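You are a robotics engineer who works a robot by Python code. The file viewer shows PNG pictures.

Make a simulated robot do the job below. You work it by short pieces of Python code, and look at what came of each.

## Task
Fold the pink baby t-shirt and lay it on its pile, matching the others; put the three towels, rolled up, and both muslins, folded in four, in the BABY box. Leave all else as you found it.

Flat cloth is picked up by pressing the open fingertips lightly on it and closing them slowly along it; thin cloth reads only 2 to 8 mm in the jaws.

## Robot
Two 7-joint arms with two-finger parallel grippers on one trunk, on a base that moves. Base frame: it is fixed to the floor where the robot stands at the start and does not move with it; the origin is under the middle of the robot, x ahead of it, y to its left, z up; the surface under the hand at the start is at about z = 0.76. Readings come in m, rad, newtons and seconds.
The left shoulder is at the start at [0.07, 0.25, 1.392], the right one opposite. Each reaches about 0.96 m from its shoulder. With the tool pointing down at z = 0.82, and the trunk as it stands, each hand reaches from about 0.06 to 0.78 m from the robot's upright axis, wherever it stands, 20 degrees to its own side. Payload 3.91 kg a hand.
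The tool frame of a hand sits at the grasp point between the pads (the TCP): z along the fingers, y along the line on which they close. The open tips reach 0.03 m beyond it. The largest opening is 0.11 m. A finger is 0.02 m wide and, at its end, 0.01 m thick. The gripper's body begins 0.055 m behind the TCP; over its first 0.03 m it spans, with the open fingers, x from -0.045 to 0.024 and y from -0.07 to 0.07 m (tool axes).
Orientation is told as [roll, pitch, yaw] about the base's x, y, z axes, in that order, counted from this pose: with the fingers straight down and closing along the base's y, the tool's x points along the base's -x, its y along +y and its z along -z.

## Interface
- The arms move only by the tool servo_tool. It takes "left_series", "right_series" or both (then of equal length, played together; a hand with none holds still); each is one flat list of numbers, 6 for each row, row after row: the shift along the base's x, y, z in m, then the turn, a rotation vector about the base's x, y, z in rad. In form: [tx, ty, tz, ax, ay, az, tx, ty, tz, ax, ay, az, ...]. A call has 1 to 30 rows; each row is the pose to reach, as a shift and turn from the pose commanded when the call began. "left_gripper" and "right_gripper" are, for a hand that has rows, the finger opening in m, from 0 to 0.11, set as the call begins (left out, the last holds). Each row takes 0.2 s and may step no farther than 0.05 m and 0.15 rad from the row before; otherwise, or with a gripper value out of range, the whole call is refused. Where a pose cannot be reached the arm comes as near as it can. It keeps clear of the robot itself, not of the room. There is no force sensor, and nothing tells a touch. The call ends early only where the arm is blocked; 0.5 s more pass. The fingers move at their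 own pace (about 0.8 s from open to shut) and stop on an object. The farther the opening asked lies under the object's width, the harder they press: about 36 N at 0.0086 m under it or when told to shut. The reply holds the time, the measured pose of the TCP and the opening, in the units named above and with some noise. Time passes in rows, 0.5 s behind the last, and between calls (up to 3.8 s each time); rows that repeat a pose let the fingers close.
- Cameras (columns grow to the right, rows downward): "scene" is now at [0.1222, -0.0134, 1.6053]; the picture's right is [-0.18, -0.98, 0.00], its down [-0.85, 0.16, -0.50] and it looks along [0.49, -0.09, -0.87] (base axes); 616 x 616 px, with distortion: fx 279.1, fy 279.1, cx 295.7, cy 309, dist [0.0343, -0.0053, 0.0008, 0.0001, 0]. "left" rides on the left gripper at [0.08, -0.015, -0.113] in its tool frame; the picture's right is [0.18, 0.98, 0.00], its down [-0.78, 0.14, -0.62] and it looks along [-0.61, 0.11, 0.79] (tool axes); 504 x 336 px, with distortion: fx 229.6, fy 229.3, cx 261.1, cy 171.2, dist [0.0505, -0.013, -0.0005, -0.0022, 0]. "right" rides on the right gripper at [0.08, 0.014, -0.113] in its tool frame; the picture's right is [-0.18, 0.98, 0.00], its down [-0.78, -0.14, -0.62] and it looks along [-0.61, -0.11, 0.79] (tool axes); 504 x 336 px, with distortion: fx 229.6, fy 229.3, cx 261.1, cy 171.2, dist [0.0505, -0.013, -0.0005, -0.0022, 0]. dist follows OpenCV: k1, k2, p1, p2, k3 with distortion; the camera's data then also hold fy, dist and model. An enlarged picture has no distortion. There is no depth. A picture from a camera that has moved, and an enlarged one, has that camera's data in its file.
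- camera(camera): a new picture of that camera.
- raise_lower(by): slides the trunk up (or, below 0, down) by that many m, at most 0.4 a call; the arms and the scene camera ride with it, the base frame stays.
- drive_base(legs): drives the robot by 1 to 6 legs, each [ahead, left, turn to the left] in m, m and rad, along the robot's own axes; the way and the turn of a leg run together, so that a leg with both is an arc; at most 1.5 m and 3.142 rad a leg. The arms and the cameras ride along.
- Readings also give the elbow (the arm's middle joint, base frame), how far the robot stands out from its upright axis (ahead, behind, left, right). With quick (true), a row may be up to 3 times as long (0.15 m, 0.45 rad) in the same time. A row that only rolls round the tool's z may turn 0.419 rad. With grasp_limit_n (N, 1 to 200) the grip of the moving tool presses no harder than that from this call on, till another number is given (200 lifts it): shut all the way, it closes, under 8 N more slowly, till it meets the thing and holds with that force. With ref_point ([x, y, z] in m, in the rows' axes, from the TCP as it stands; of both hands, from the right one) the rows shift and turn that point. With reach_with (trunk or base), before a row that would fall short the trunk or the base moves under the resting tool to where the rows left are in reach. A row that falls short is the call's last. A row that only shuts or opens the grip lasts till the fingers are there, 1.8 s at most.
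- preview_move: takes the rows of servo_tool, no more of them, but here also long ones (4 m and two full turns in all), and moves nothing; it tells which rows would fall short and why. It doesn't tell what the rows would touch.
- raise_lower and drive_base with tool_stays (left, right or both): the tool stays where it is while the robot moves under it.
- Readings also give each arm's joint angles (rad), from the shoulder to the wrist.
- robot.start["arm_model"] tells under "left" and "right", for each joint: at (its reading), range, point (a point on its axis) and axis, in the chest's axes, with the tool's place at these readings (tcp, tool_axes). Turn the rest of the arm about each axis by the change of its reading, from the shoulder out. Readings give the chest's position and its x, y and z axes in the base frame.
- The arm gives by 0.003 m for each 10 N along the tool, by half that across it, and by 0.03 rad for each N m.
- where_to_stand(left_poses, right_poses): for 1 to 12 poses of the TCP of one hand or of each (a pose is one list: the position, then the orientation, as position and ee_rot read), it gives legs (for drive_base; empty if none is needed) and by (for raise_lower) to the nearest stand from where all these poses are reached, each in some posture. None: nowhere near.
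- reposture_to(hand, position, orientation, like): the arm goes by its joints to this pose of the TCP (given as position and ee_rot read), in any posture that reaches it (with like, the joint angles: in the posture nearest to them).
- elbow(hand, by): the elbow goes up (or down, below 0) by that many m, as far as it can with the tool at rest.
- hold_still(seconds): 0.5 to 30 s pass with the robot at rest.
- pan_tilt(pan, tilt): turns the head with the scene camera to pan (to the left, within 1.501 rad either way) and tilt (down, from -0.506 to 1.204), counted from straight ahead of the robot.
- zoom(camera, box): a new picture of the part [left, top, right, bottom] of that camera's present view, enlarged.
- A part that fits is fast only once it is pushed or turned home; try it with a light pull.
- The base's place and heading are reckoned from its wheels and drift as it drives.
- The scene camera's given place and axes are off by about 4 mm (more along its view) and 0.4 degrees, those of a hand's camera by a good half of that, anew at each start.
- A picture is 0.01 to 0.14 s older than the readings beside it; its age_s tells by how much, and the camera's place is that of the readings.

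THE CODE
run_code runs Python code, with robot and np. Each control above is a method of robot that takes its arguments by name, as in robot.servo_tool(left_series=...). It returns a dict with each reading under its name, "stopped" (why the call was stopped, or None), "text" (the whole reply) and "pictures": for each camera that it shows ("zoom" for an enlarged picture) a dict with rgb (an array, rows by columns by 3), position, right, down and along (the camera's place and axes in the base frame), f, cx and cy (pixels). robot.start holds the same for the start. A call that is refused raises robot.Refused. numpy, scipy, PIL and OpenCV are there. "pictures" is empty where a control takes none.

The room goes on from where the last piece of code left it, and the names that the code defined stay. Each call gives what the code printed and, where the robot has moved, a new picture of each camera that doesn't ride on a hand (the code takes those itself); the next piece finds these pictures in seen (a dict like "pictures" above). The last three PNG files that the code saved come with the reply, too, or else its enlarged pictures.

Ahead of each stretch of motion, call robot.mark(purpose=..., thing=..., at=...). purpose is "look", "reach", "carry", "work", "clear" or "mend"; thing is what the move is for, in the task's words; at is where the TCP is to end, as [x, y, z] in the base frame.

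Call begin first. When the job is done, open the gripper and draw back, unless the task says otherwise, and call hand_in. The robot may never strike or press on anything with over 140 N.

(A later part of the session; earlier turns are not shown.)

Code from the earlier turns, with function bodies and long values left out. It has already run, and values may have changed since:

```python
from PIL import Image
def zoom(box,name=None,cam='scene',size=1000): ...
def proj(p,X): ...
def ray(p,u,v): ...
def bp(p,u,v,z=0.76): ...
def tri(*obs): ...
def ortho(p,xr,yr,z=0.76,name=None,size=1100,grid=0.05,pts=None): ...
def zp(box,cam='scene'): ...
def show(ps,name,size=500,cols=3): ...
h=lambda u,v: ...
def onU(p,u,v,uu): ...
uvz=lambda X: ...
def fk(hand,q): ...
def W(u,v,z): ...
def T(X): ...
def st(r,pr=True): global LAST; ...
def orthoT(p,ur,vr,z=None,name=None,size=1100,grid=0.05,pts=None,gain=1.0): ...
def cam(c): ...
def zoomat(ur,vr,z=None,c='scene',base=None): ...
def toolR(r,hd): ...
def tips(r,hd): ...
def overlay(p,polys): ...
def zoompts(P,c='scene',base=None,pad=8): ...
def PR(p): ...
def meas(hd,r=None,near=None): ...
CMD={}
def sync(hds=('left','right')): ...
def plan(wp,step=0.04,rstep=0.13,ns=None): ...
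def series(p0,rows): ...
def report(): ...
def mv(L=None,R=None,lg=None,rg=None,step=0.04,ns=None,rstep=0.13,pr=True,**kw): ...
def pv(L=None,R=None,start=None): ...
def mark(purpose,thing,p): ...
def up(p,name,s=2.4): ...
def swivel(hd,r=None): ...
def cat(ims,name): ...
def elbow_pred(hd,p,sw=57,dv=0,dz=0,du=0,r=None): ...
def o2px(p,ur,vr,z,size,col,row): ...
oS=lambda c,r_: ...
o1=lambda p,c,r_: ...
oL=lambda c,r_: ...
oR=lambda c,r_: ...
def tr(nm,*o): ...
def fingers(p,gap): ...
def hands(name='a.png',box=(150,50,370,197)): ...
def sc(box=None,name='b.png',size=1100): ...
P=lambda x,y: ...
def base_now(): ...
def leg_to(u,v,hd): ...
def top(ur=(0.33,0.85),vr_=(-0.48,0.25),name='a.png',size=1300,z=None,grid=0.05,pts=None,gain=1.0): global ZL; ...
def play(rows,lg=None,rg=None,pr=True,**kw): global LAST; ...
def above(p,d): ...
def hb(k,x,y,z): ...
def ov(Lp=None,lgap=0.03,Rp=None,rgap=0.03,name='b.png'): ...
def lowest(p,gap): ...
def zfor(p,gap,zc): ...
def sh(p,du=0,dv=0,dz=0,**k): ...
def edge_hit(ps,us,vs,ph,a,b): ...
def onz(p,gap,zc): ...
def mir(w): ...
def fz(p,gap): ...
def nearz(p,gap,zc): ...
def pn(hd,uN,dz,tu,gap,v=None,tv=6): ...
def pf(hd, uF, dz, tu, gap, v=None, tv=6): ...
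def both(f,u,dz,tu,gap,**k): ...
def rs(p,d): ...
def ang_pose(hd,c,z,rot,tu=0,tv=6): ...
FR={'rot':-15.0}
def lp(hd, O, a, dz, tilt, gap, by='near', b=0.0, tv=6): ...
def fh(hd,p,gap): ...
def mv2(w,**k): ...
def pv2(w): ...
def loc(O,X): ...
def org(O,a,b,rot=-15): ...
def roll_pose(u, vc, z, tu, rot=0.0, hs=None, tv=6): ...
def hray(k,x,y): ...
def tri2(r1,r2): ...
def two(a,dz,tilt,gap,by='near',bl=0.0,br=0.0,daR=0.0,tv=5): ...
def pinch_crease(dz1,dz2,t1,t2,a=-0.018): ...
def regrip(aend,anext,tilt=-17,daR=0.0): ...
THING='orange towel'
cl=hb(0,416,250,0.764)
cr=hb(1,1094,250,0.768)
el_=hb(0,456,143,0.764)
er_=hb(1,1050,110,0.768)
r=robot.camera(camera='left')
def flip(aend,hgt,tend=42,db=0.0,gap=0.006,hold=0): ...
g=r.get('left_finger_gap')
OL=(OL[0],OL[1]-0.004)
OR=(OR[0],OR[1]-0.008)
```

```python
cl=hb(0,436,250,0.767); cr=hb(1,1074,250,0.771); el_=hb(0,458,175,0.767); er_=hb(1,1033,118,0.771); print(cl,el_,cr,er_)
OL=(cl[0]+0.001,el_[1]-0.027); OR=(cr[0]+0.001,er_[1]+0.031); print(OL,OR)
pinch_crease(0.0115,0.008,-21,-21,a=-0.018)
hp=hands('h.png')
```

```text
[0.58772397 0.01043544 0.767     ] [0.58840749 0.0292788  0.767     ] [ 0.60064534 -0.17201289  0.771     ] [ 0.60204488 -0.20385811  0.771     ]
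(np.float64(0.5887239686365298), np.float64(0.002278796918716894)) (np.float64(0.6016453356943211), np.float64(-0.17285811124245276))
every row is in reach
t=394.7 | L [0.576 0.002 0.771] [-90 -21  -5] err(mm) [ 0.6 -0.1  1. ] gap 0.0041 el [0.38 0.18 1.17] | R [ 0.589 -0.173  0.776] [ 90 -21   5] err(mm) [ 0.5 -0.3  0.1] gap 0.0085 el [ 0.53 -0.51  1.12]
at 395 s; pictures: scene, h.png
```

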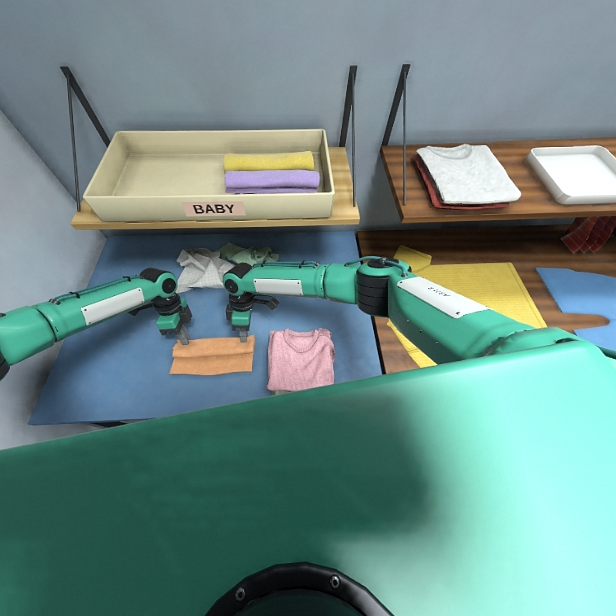

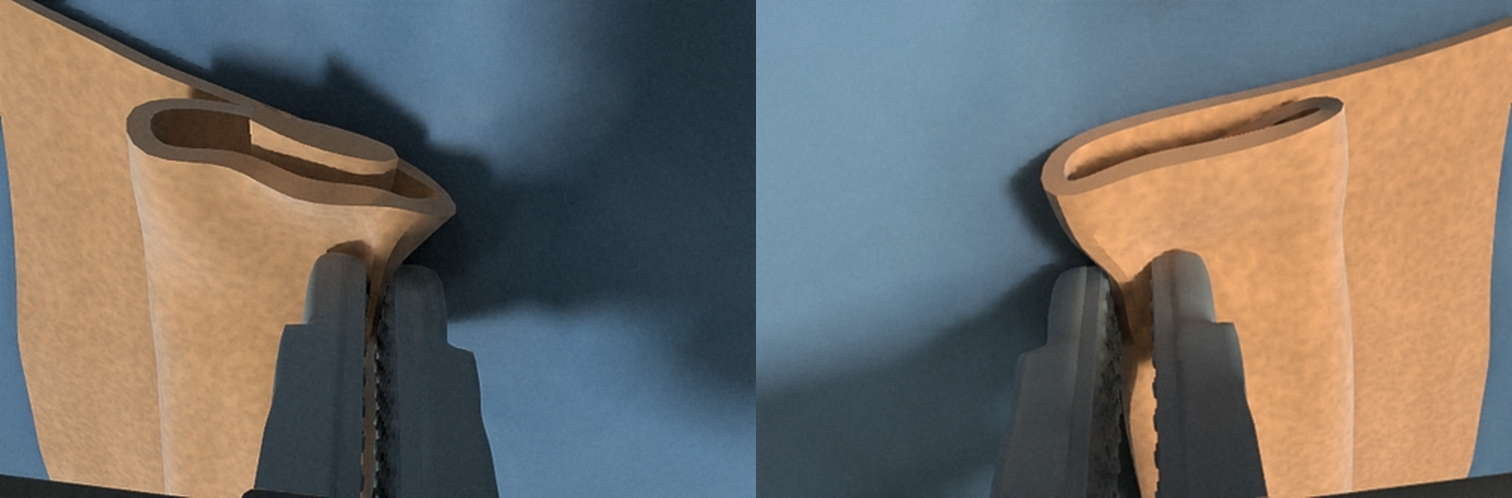

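```python
flip(-0.131,0.034,tend=40,db=-0.002,gap=0.006)
hp=hands('h.png')
top((0.38,0.73),(-0.25,0.10),name='t.png',size=900)
```

```text
every row is in reach
t=397.3 | L [0.459 0.001 0.785] [-90  40  -6] err(mm) [-0.7 -1.3  0.9] gap 0.0041 el [0.16 0.28 1.16] | R [ 0.473 -0.176  0.789] [90 40  5] err(mm) [ 0.5  0.6 -0.4] gap 0.0044 el [ 0.5  -0.49  1.1 ]
at 397 s; pictures: scene, h.png, t.png
```

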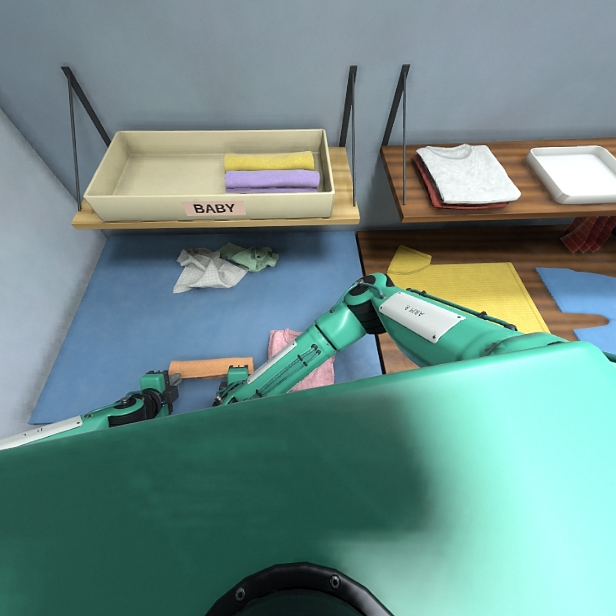

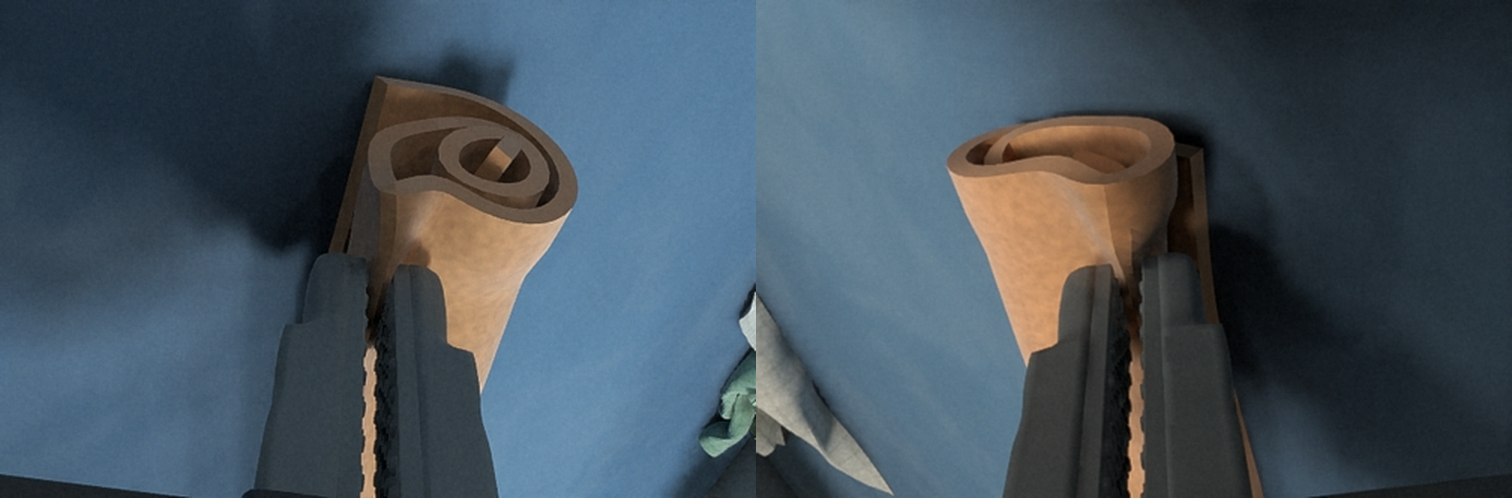

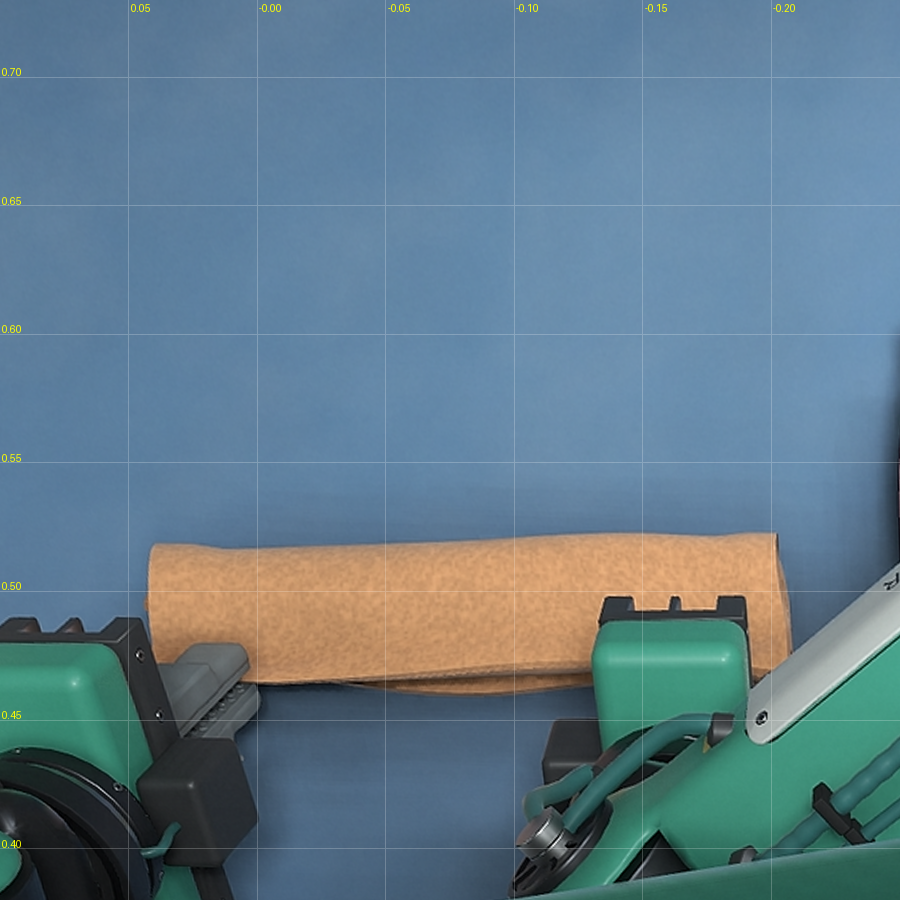

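```python
w=[two(-0.138,0.009,38,0.034,bl=-0.002,br=-0.002),two(-0.140,0.036,20,0.034,bl=-0.006,br=0.006),two(-0.124,0.045,0,0.034,bl=-0.016,br=0.020,daR=0.002)]
mark('reach',THING,w[-1][0])
mv2(w,lg=0.034,rg=0.034,ns=[1,3,3])
top((0.38,0.73),(-0.25,0.10),name='t.png',size=900)
hp=hands('h.png',box=(110,10,410,210))
```

```text
t=399.6 | L [ 0.482 -0.014  0.81 ] [-90   0  -5] err(mm) [ 0.4 -0.7  0.1] gap 0.0340 el [0.28 0.26 1.2 ] | R [ 0.497 -0.153  0.814] [90  0  5] err(mm) [ 0.7  0.1 -0.9] gap 0.0337 el [ 0.54 -0.53  1.13]
at 400 s; pictures: scene, t.png, h.png
```

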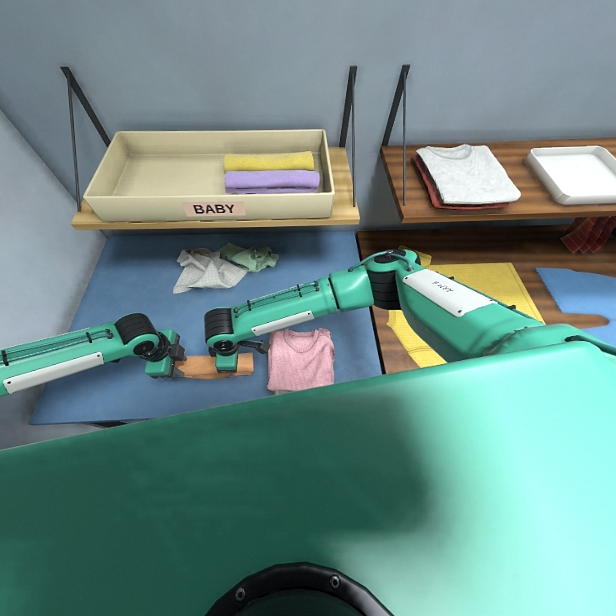

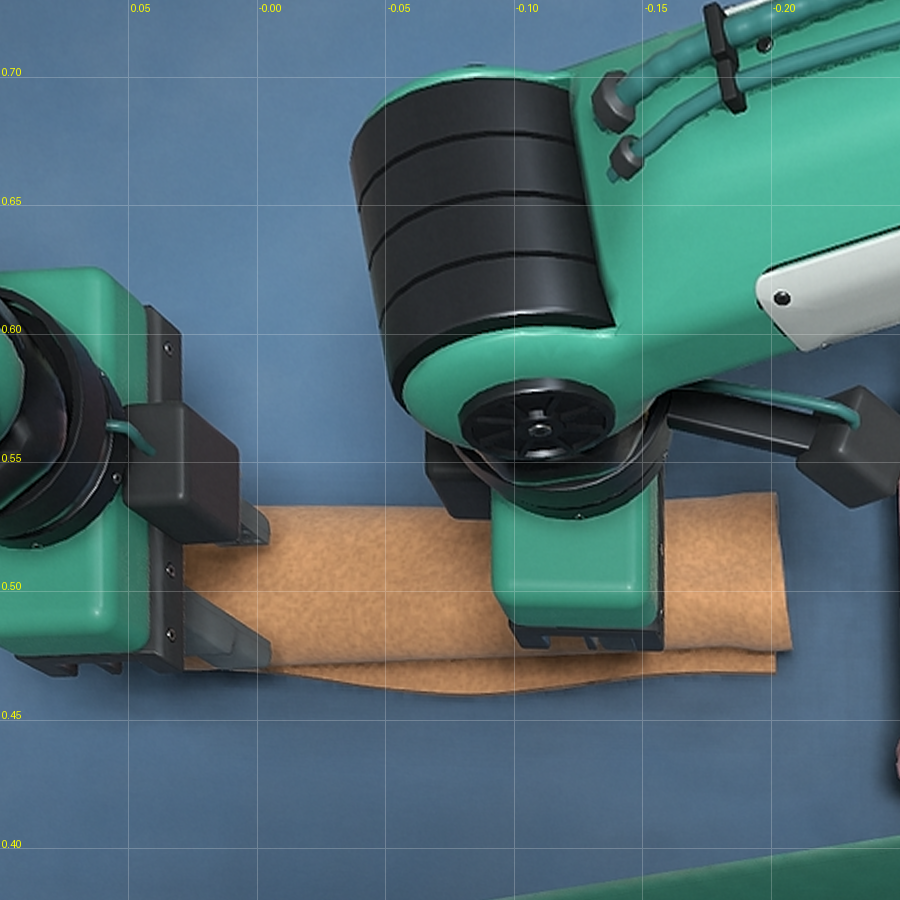

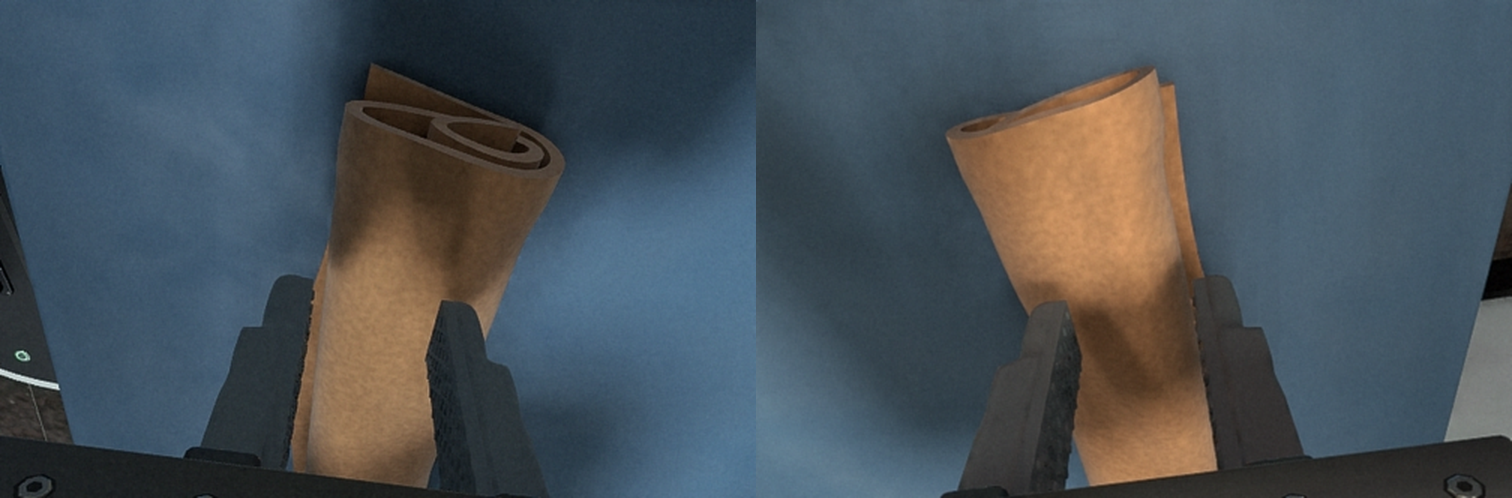

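```python
a=[hb(0,328,260,0.767),hb(0,520,260,0.767),hb(1,1000,260,0.771),hb(1,1182,260,0.771)]; print(np.round(a,4))
uL=(a[0][0]+a[1][0])/2; uR=(a[2][0]+a[3][0])/2
FR['rot']=1.0
OL=(uL,-0.013); OR=(uR,-0.152)
w=[two(0,0.03,0,0.082,by='mid'),two(0,0.0005,0,0.082,by='mid')]
mv2(w,lg=0.082,rg=0.082,ns=[2,2],pr=False)
mv2([two(0,0.0005,0,0.027,by='mid')],lg=0.027,rg=0.027,ns=[4],grasp_limit_n=40)
HS=0.071; uc=(uL+uR-0.009)/2
print(roll_pose(uc,-0.084,0.765,0,1))
w=[roll_pose(uc,-0.084,0.81,0,1,tv=5),roll_pose(0.53,-0.11,0.91,6,1,tv=5)]
mark('carry',THING,[0.815,-0.21,1.112,-90,2,-5])
mv2(w,ns=[2,3])
hp=hands('h.png',box=(110,10,410,210))
top((0.72,1.04),(-0.45,-0.10),name='t.png',size=900,z=1.10)
```

```text
[[ 0.4662 -0.0223  0.767 ]
 [ 0.5296 -0.0101  0.767 ]
 [ 0.5428 -0.1558  0.771 ]
 [ 0.4821 -0.1444  0.771 ]]
t=403.7 | L [ 0.498 -0.013  0.766] [-89   0  -5] err(mm) [-0.1 -0.5  0.9] gap 0.0270 el [0.29 0.25 1.18] | R [ 0.513 -0.152  0.771] [91  0  5] err(mm) [ 0.3 -0.3  0.4] gap 0.0266 el [ 0.53 -0.52  1.12] 
(array([ 4.99450793e-01, -1.30108136e-02,  7.65000000e-01, -8.90000000e+01,
        1.04714439e-01, -5.99908617e+00]), array([ 0.51092904, -0.15198919,  0.7705    , 91.        , -0.10471444,
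        5.99908617]))
t=405.2 | L [ 0.529 -0.039  0.911] [-89   6  -5] err(mm) [ 0.  -0.5  1.2] gap 0.0266 el [0.29 0.27 1.23] | R [ 0.541 -0.178  0.916] [91  6  5] err(mm) [0.7 0.1 0.5] gap 0.0266 el [ 0.57 -0.56  1.19]
at 406 s; pictures: scene, h.png, t.png
```

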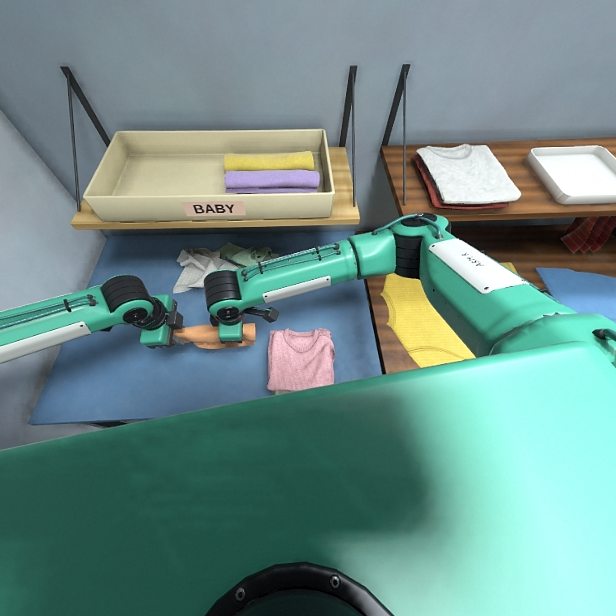

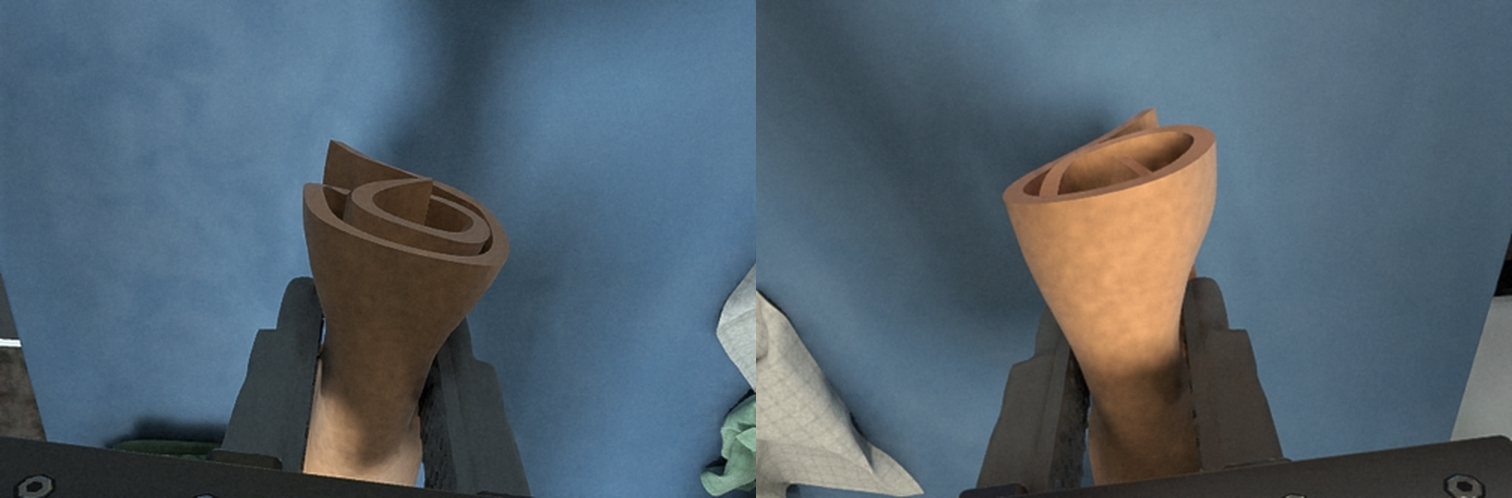

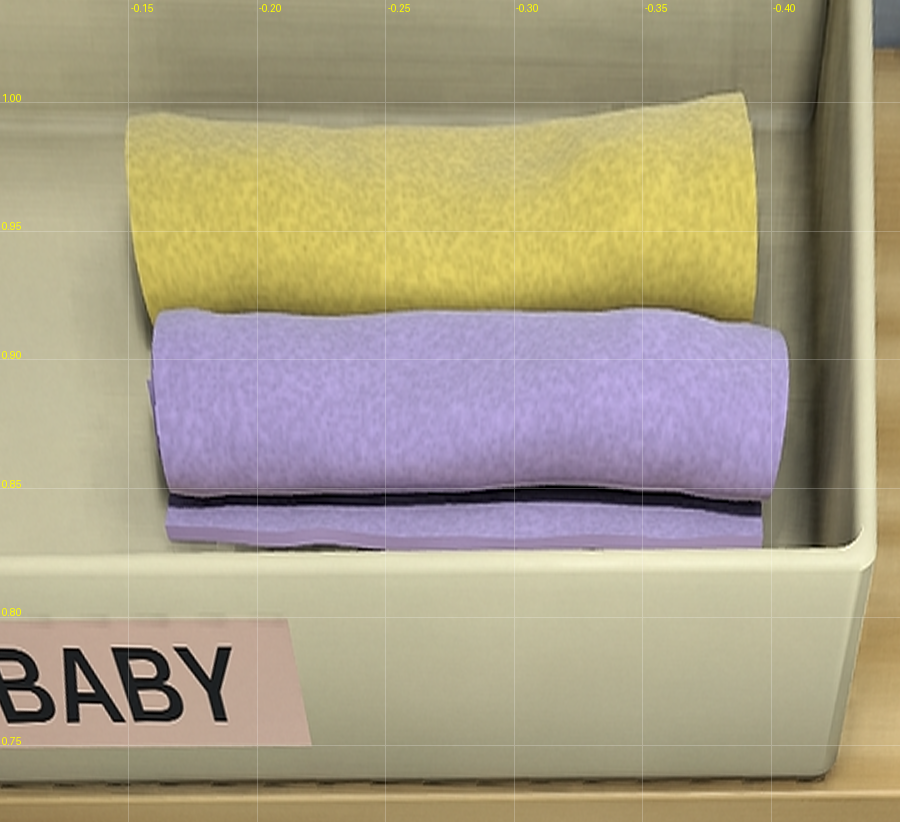

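```python
w=[roll_pose(0.58,-0.18,1.06,14,0,tv=5),roll_pose(0.655,-0.24,1.205,15,0,tv=5),roll_pose(0.75,-0.275,1.232,8,0,tv=5),roll_pose(0.802,-0.281,1.20,2,0,tv=5),roll_pose(0.806,-0.281,1.172,0,0,tv=5)]
t=pv2(w+[roll_pose(0.812,-0.281,1.11,2,0,tv=5)])
if 'every' in t:
    mv2(w,ns=[5,5,3,2,2])
    hp=hands('h.png',box=(90,0,430,227))
```

```text
every row is in reach
t=410.4 | L [ 0.805 -0.21   1.173] [-90   0  -5] err(mm) [-0.6 -0.5  1. ] gap 0.0266 el [0.51 0.04 1.34] | R [ 0.815 -0.349  1.178] [90  0  5] err(mm) [-0.   0.4  0.7] gap 0.0266 el [ 0.59 -0.67  1.34]
at 411 s; pictures: scene, h.png
```

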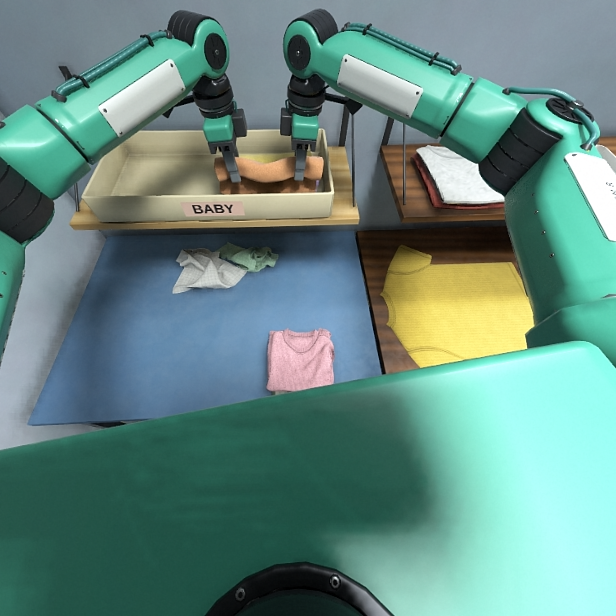

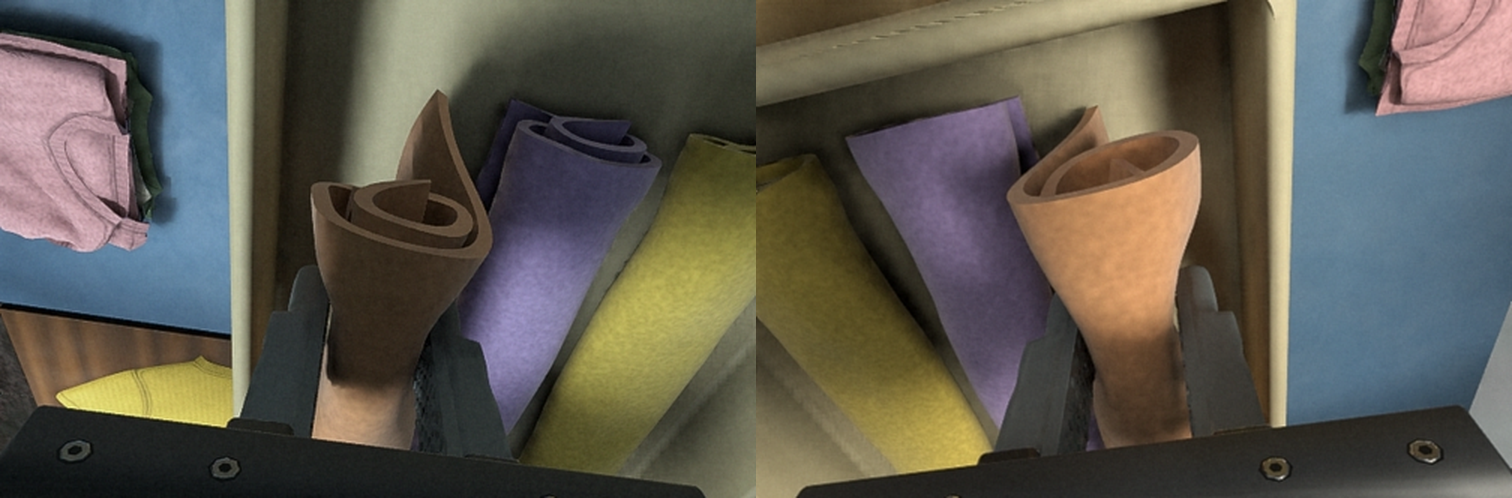

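```python
print('rim inner',hb(0,250,200,1.158),hb(1,1272,200,1.163),'outer',hb(0,230,200,1.158),'purple tail',hb(0,490,165,1.102),hb(1,1030,140,1.106))
w=[roll_pose(0.796,-0.281,1.166,-11,0,tv=5),roll_pose(0.792,-0.281,1.156,-14,0,tv=5),roll_pose(0.807,-0.281,1.143,-12,0,tv=5),roll_pose(0.815,-0.281,1.126,-5,0,tv=5),roll_pose(0.817,-0.281,1.113,2,0,tv=5)]
t=pv2(w)
if 'every' in t:
    mv2(w,ns=[2,1,2,2,2])
    hp=hands('h.png',box=(110,10,410,210))
```

```text
rim inner [ 0.76279987 -0.18970916  1.158     ] [ 0.76948046 -0.36771943  1.163     ] outer [ 0.75686989 -0.19082146  1.158     ] purple tail [ 0.84503345 -0.18526304  1.102     ] [ 0.84927066 -0.38100318  1.106     ]
every row is in reach
t=413.1 | L [ 0.816 -0.21   1.113] [-90   2  -5] err(mm) [-0.9 -0.5 -0.1] gap 0.0266 el [0.51 0.04 1.31] | R [ 0.827 -0.349  1.119] [90  2  5] err(mm) [ 0.7 -0.4  0.4] gap 0.0266 el [ 0.59 -0.67  1.31]
at 413 s; pictures: scene, h.png
```

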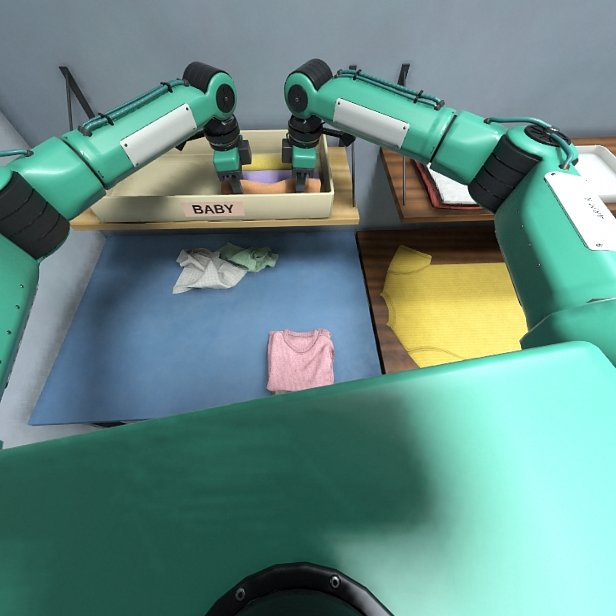

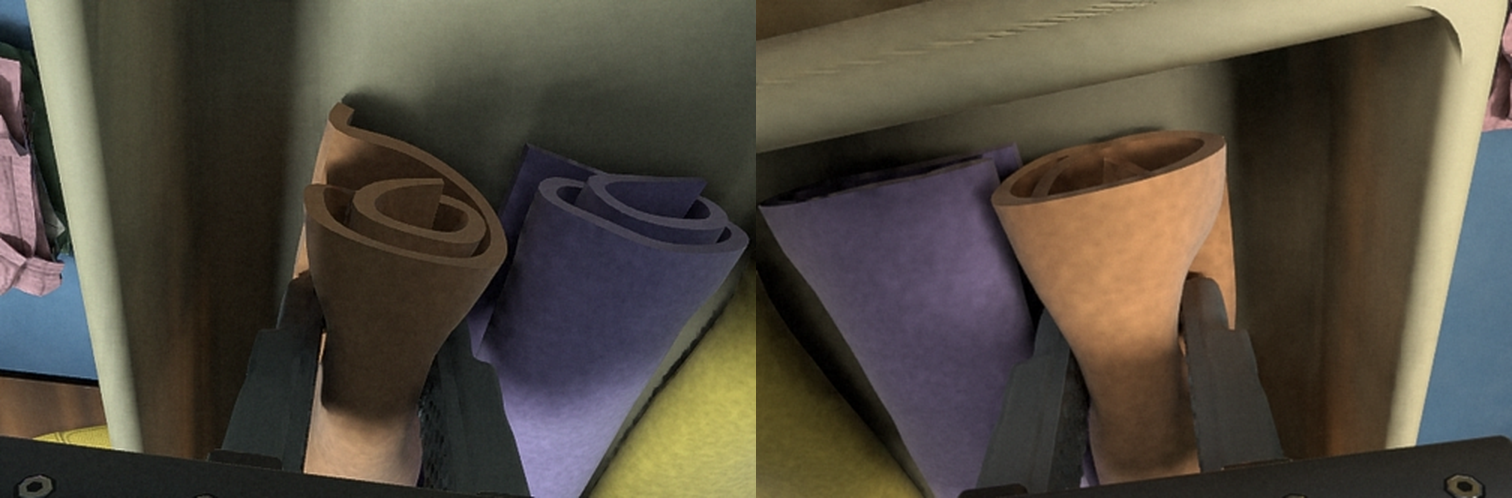

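```python
w=[roll_pose(0.826,-0.281,1.116,7,0,tv=5),roll_pose(0.834,-0.281,1.113,12,0,tv=5)]
mv2(w,ns=[1,2])
hp=hands('h.png',box=(110,10,410,210))
```

```text
t=414.1 | L [ 0.833 -0.21   1.114] [-90  12  -5] err(mm) [-0.6 -0.3  0.9] gap 0.0266 el [0.51 0.05 1.31] | R [ 0.843 -0.348  1.119] [90 12  5] err(mm) [0.2 0.6 0.5] gap 0.0266 el [ 0.59 -0.68  1.32]
at 414 s; pictures: scene, h.png
```

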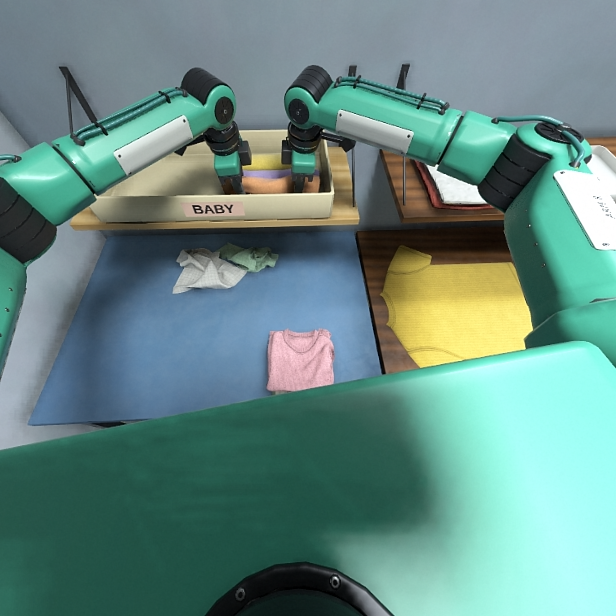

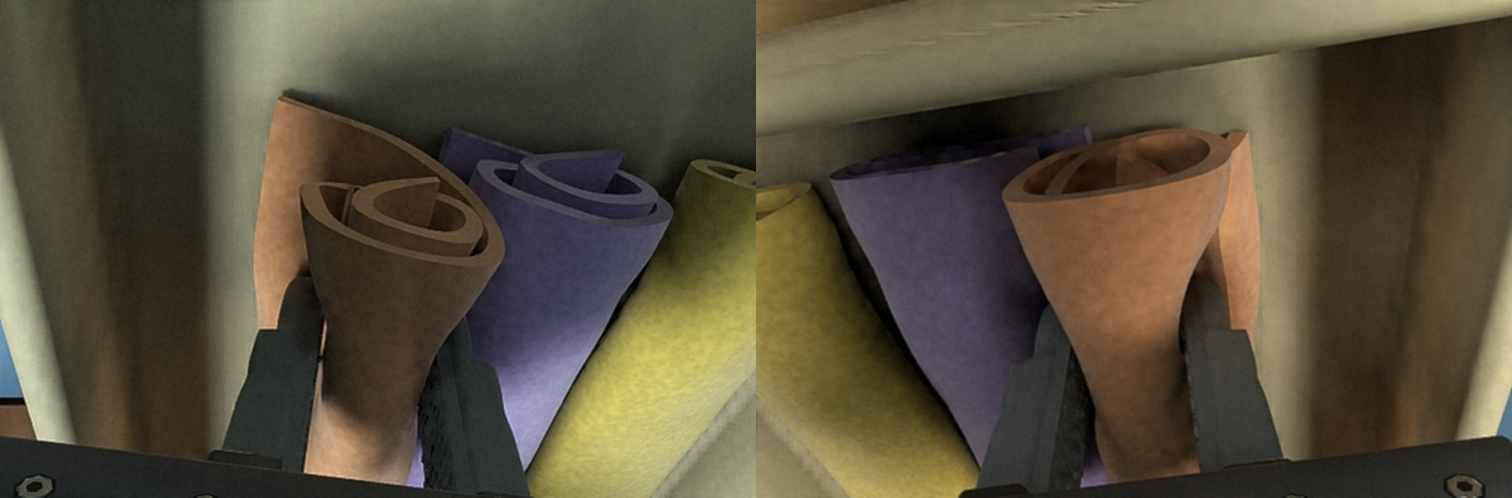

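```python
mark('clear',THING,[0.80,-0.21,1.22,-90,8,-5])
w=[roll_pose(0.827,-0.281,1.114,10,0,tv=5),roll_pose(0.825,-0.281,1.118,8,0,tv=5),roll_pose(0.824,-0.281,1.165,7,0,tv=5),roll_pose(0.81,-0.278,1.215,10,0,tv=5)]
mv2(w,lg=0.060,rg=0.060,ns=[1,1,2,2],grasp_limit_n=30)
hp=hands('h.png',box=(110,0,410,200))
top((0.72,1.04),(-0.32,0.14),name='t.png',size=1400,gain=1.3,grid=0.05)
```

```text
t=416.4 | L [ 0.81  -0.208  1.216] [-90  10  -5] err(mm) [-0.5 -0.5  0.5] gap 0.0596 el [0.5  0.06 1.36] | R [ 0.818 -0.346  1.221] [90 10  5] err(mm) [-0.8 -0.1  0.4] gap 0.0596 el [ 0.59 -0.68  1.37]
at 416 s; pictures: scene, h.png, t.png
```

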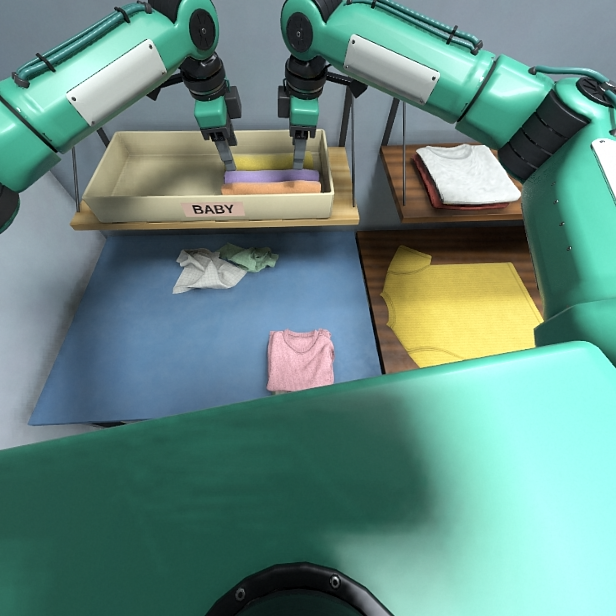

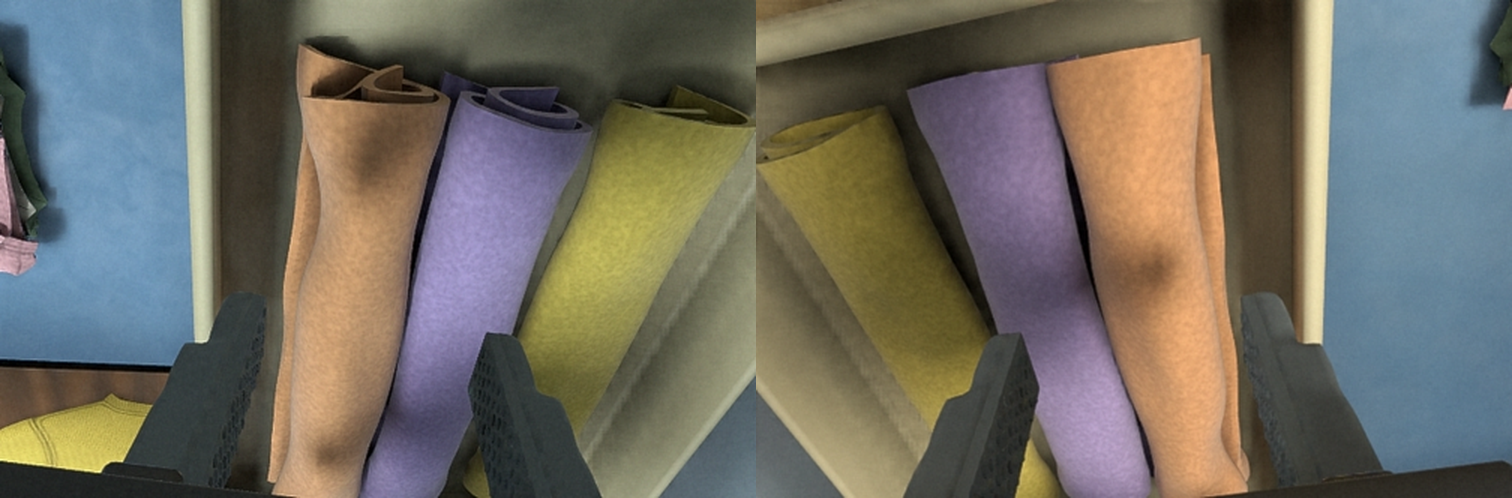

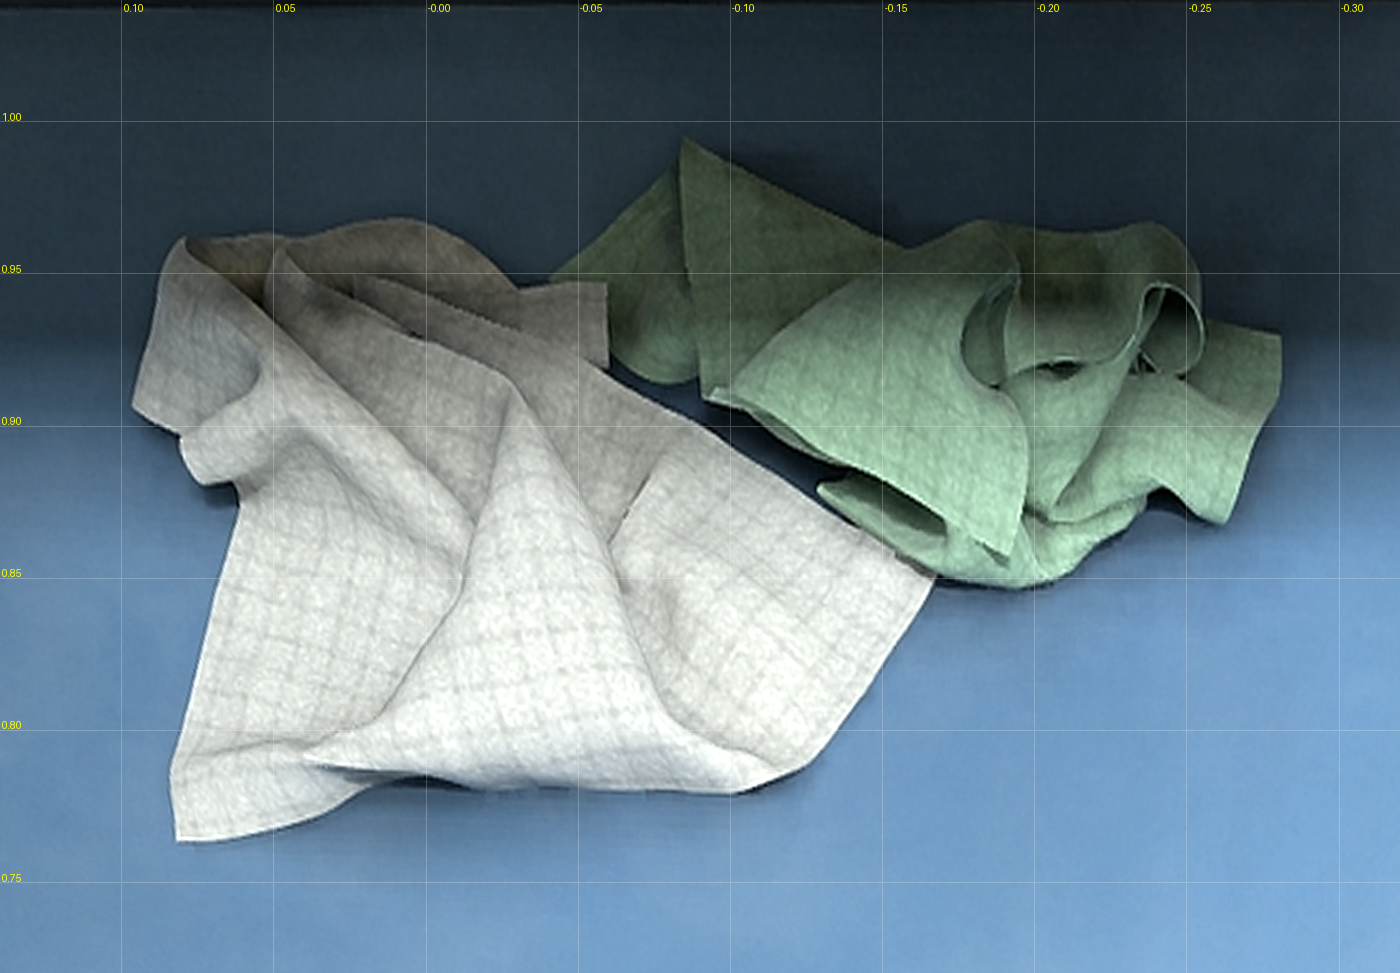

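```python
THING='white muslin'
A=lambda *p: np.array(p,float)
Lw=[A(0.72,-0.185,1.225,-90,15,-5),A(0.65,-0.11,1.15,-90,20,-4),A(0.655,-0.01,0.98,-90,22,-3),A(0.72,0.05,0.85,-90,22,-3),A(0.785,0.063,0.795,-90,22,-3)]
Rw=[A(0.73,-0.335,1.23,90,16,5),A(0.665,-0.29,1.15,90,24,6),A(0.68,-0.22,0.98,90,32,8),A(0.775,-0.165,0.855,90,36,10),A(0.852,-0.142,0.80,90,37,10)]
Ld=A(*onz([0.792,0.063,0.76,-90,22,-3],0.0,0.7555)); Rd=A(*onz([0.860,-0.139,0.76,90,37,10],0.0,0.760))
print(Ld,Rd,[elbow_pred('left',a,85)[0][1] for a in Lw])
t=pv(L=Lw+[Ld],R=Rw+[Rd])
if 'every' in t:
    mark('reach',THING,Ld)
    mv(L=Lw,R=Rw,lg=0.0,rg=0.0,step=0.048,grasp_limit_n=30)
    hp=hands('h.png',box=(110,10,410,210))
```

```text
[ 7.92000000e-01  6.30000000e-02  7.61606623e-01 -9.00000000e+01
  2.20000000e+01 -3.00000000e+00] [ 0.86       -0.139       0.76917376 90.         37.         10.        ] [np.float64(0.142), np.float64(0.226), np.float64(0.261), np.float64(0.224), np.float64(0.166)]
every row is in reach
t=421.4 | L [0.786 0.062 0.795] [-90  22  -3] err(mm) [ 1.  -0.9 -0.2] gap 0.0000 el [0.39 0.17 1.18] | R [ 0.851 -0.14   0.8  ] [90 37 10] err(mm) [-1.3  2.   0.4] gap 0.0000 el [ 0.53 -0.44  1.15]
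at 421 s; pictures: scene, h.png
```

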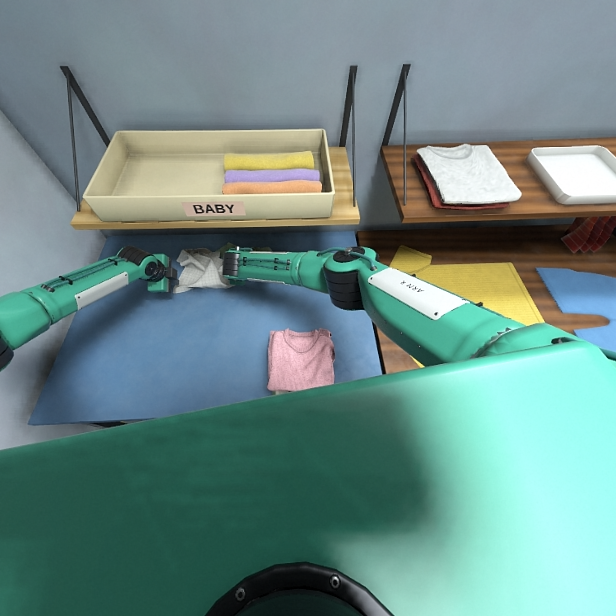

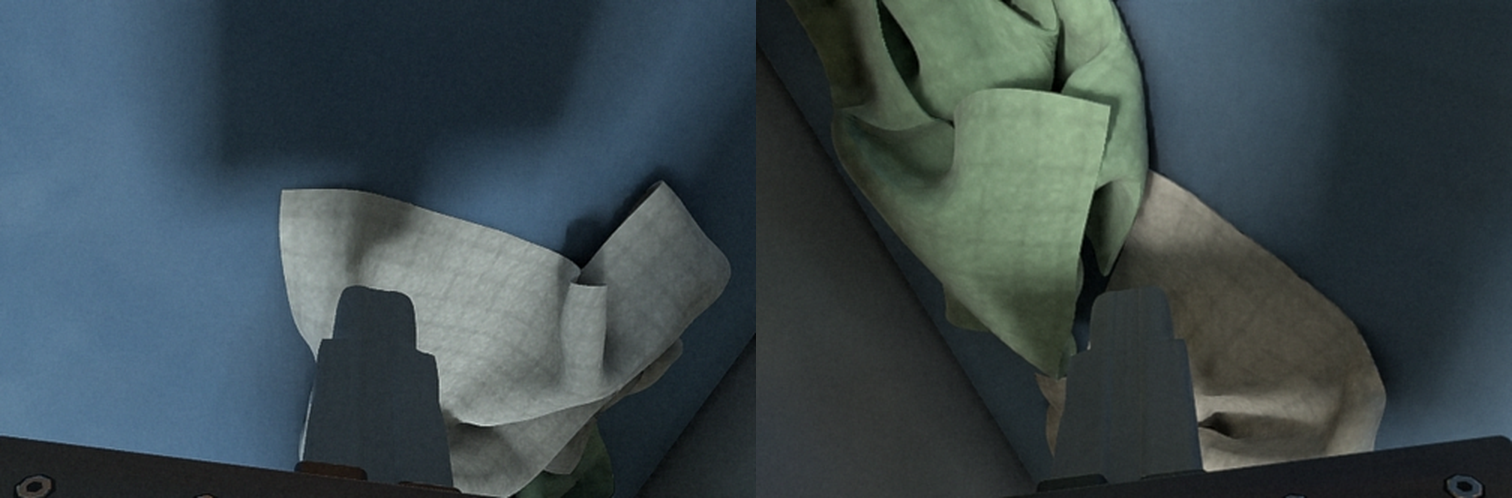

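```python
report()
top((0.36,1.04),(-0.45,0.38),name='t.png',size=1000)
hp=hands('h.png',None) if False else None
```

```text
t=421.4 | L [0.786 0.062 0.795] [-90  22  -3] err(mm) [ 1.  -0.9 -0.2] gap 0.0000 el [0.39 0.17 1.18] | R [ 0.851 -0.14   0.8  ] [90 37 10] err(mm) [-1.3  2.   0.4] gap 0.0000 el [ 0.53 -0.44  1.15] 
at 421 s; pictures: t.png
```

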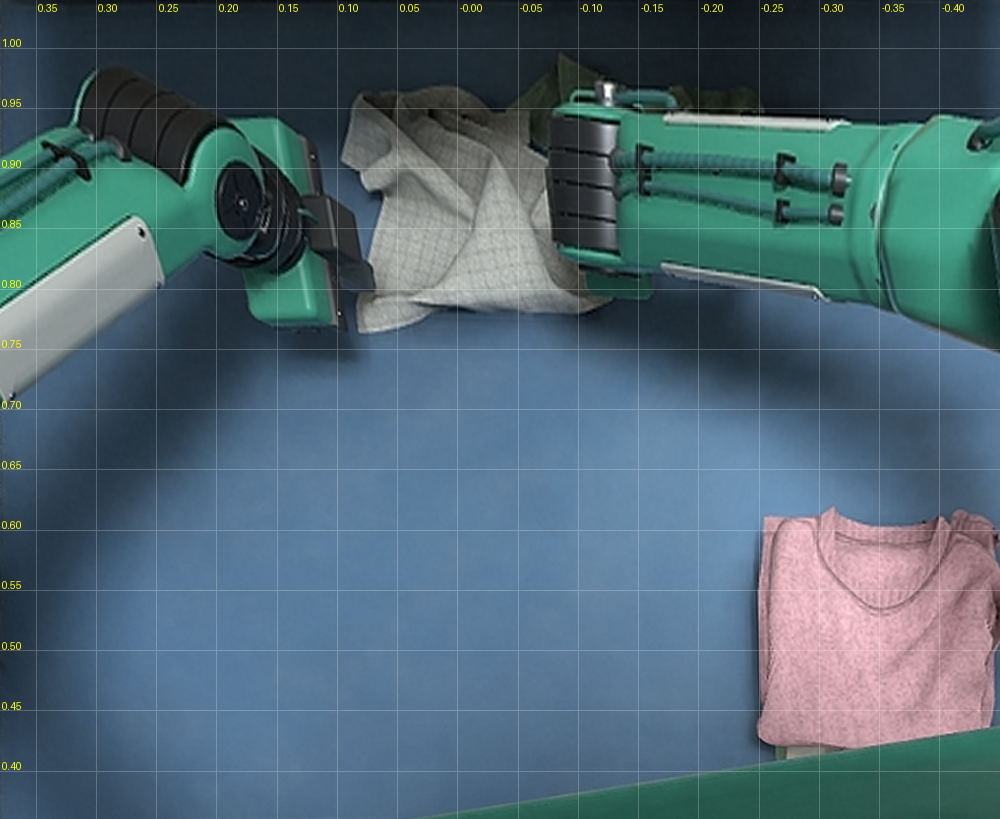

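```python
hp=hands('h.png',(60,0,460,266))
print(Ld,Rd)
```

```text
[ 7.92000000e-01  6.30000000e-02  7.61606623e-01 -9.00000000e+01
  2.20000000e+01 -3.00000000e+00] [ 0.86       -0.139       0.76917376 90.         37.         10.        ]
at 421 s; pictures: h.png
```

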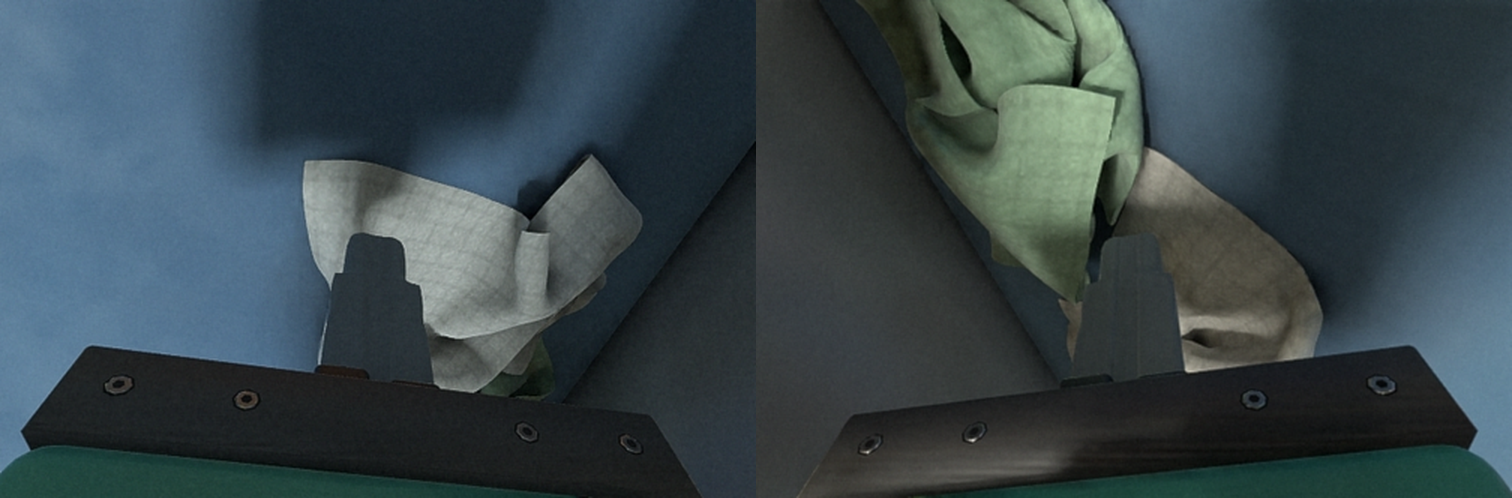

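```python
from PIL import ImageDraw
def hproj(p,X):
    d=np.asarray(X)-np.asarray(p['position']);z=d@np.asarray(p['along'])
    return p['cx']+p['f']*(d@np.asarray(p['right']))/z, p['cy']+p['f']*(d@np.asarray(p['down']))/z
def hshow(poses,gaps,name='h.png',gain=1.0):
    ims=[]
    for k,(p,ps,g) in enumerate(zip(hp,poses,gaps)):
        a=np.clip(p['rgb'].astype(float)*gain,0,255).astype(np.uint8)
        im=Image.fromarray(a).resize((756,498),Image.LANCZOS);d=ImageDraw.Draw(im)
        sx=756/p['rgb'].shape[1]
        if ps is not None:
            for f in fingers(ps,g):
                pts=[tuple(np.array(hproj(p,X))*sx) for X in f];d.polygon(pts,outline=(255,0,0))
        ims.append(im)
    cat(ims,name)
hp=hands('h.png',(110,10,410,210))
hshow([Ld,Rd],[0,0],gain=1.3)
print(T(fingers(Ld,0).reshape(-1,3)[0]), [np.round(T(x),3) for x in fingers(Rd,0).reshape(-1,3)])
print(hb(0,282,190,0.756),hb(1,1152,170,0.762))
```

```text
[0.79190073 0.05301354 0.76211721] [array([ 0.859, -0.129,  0.771]), array([ 0.861, -0.149,  0.768]), array([ 0.853, -0.148,  0.762]), array([ 0.851, -0.129,  0.765]), array([ 0.859, -0.129,  0.771]), array([ 0.861, -0.149,  0.768]), array([ 0.869, -0.149,  0.774]), array([ 0.867, -0.13 ,  0.777])]
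[0.76684564 0.08294677 0.756     ] [ 0.86527448 -0.16255593  0.762     ]
at 421 s; pictures: h.png
```

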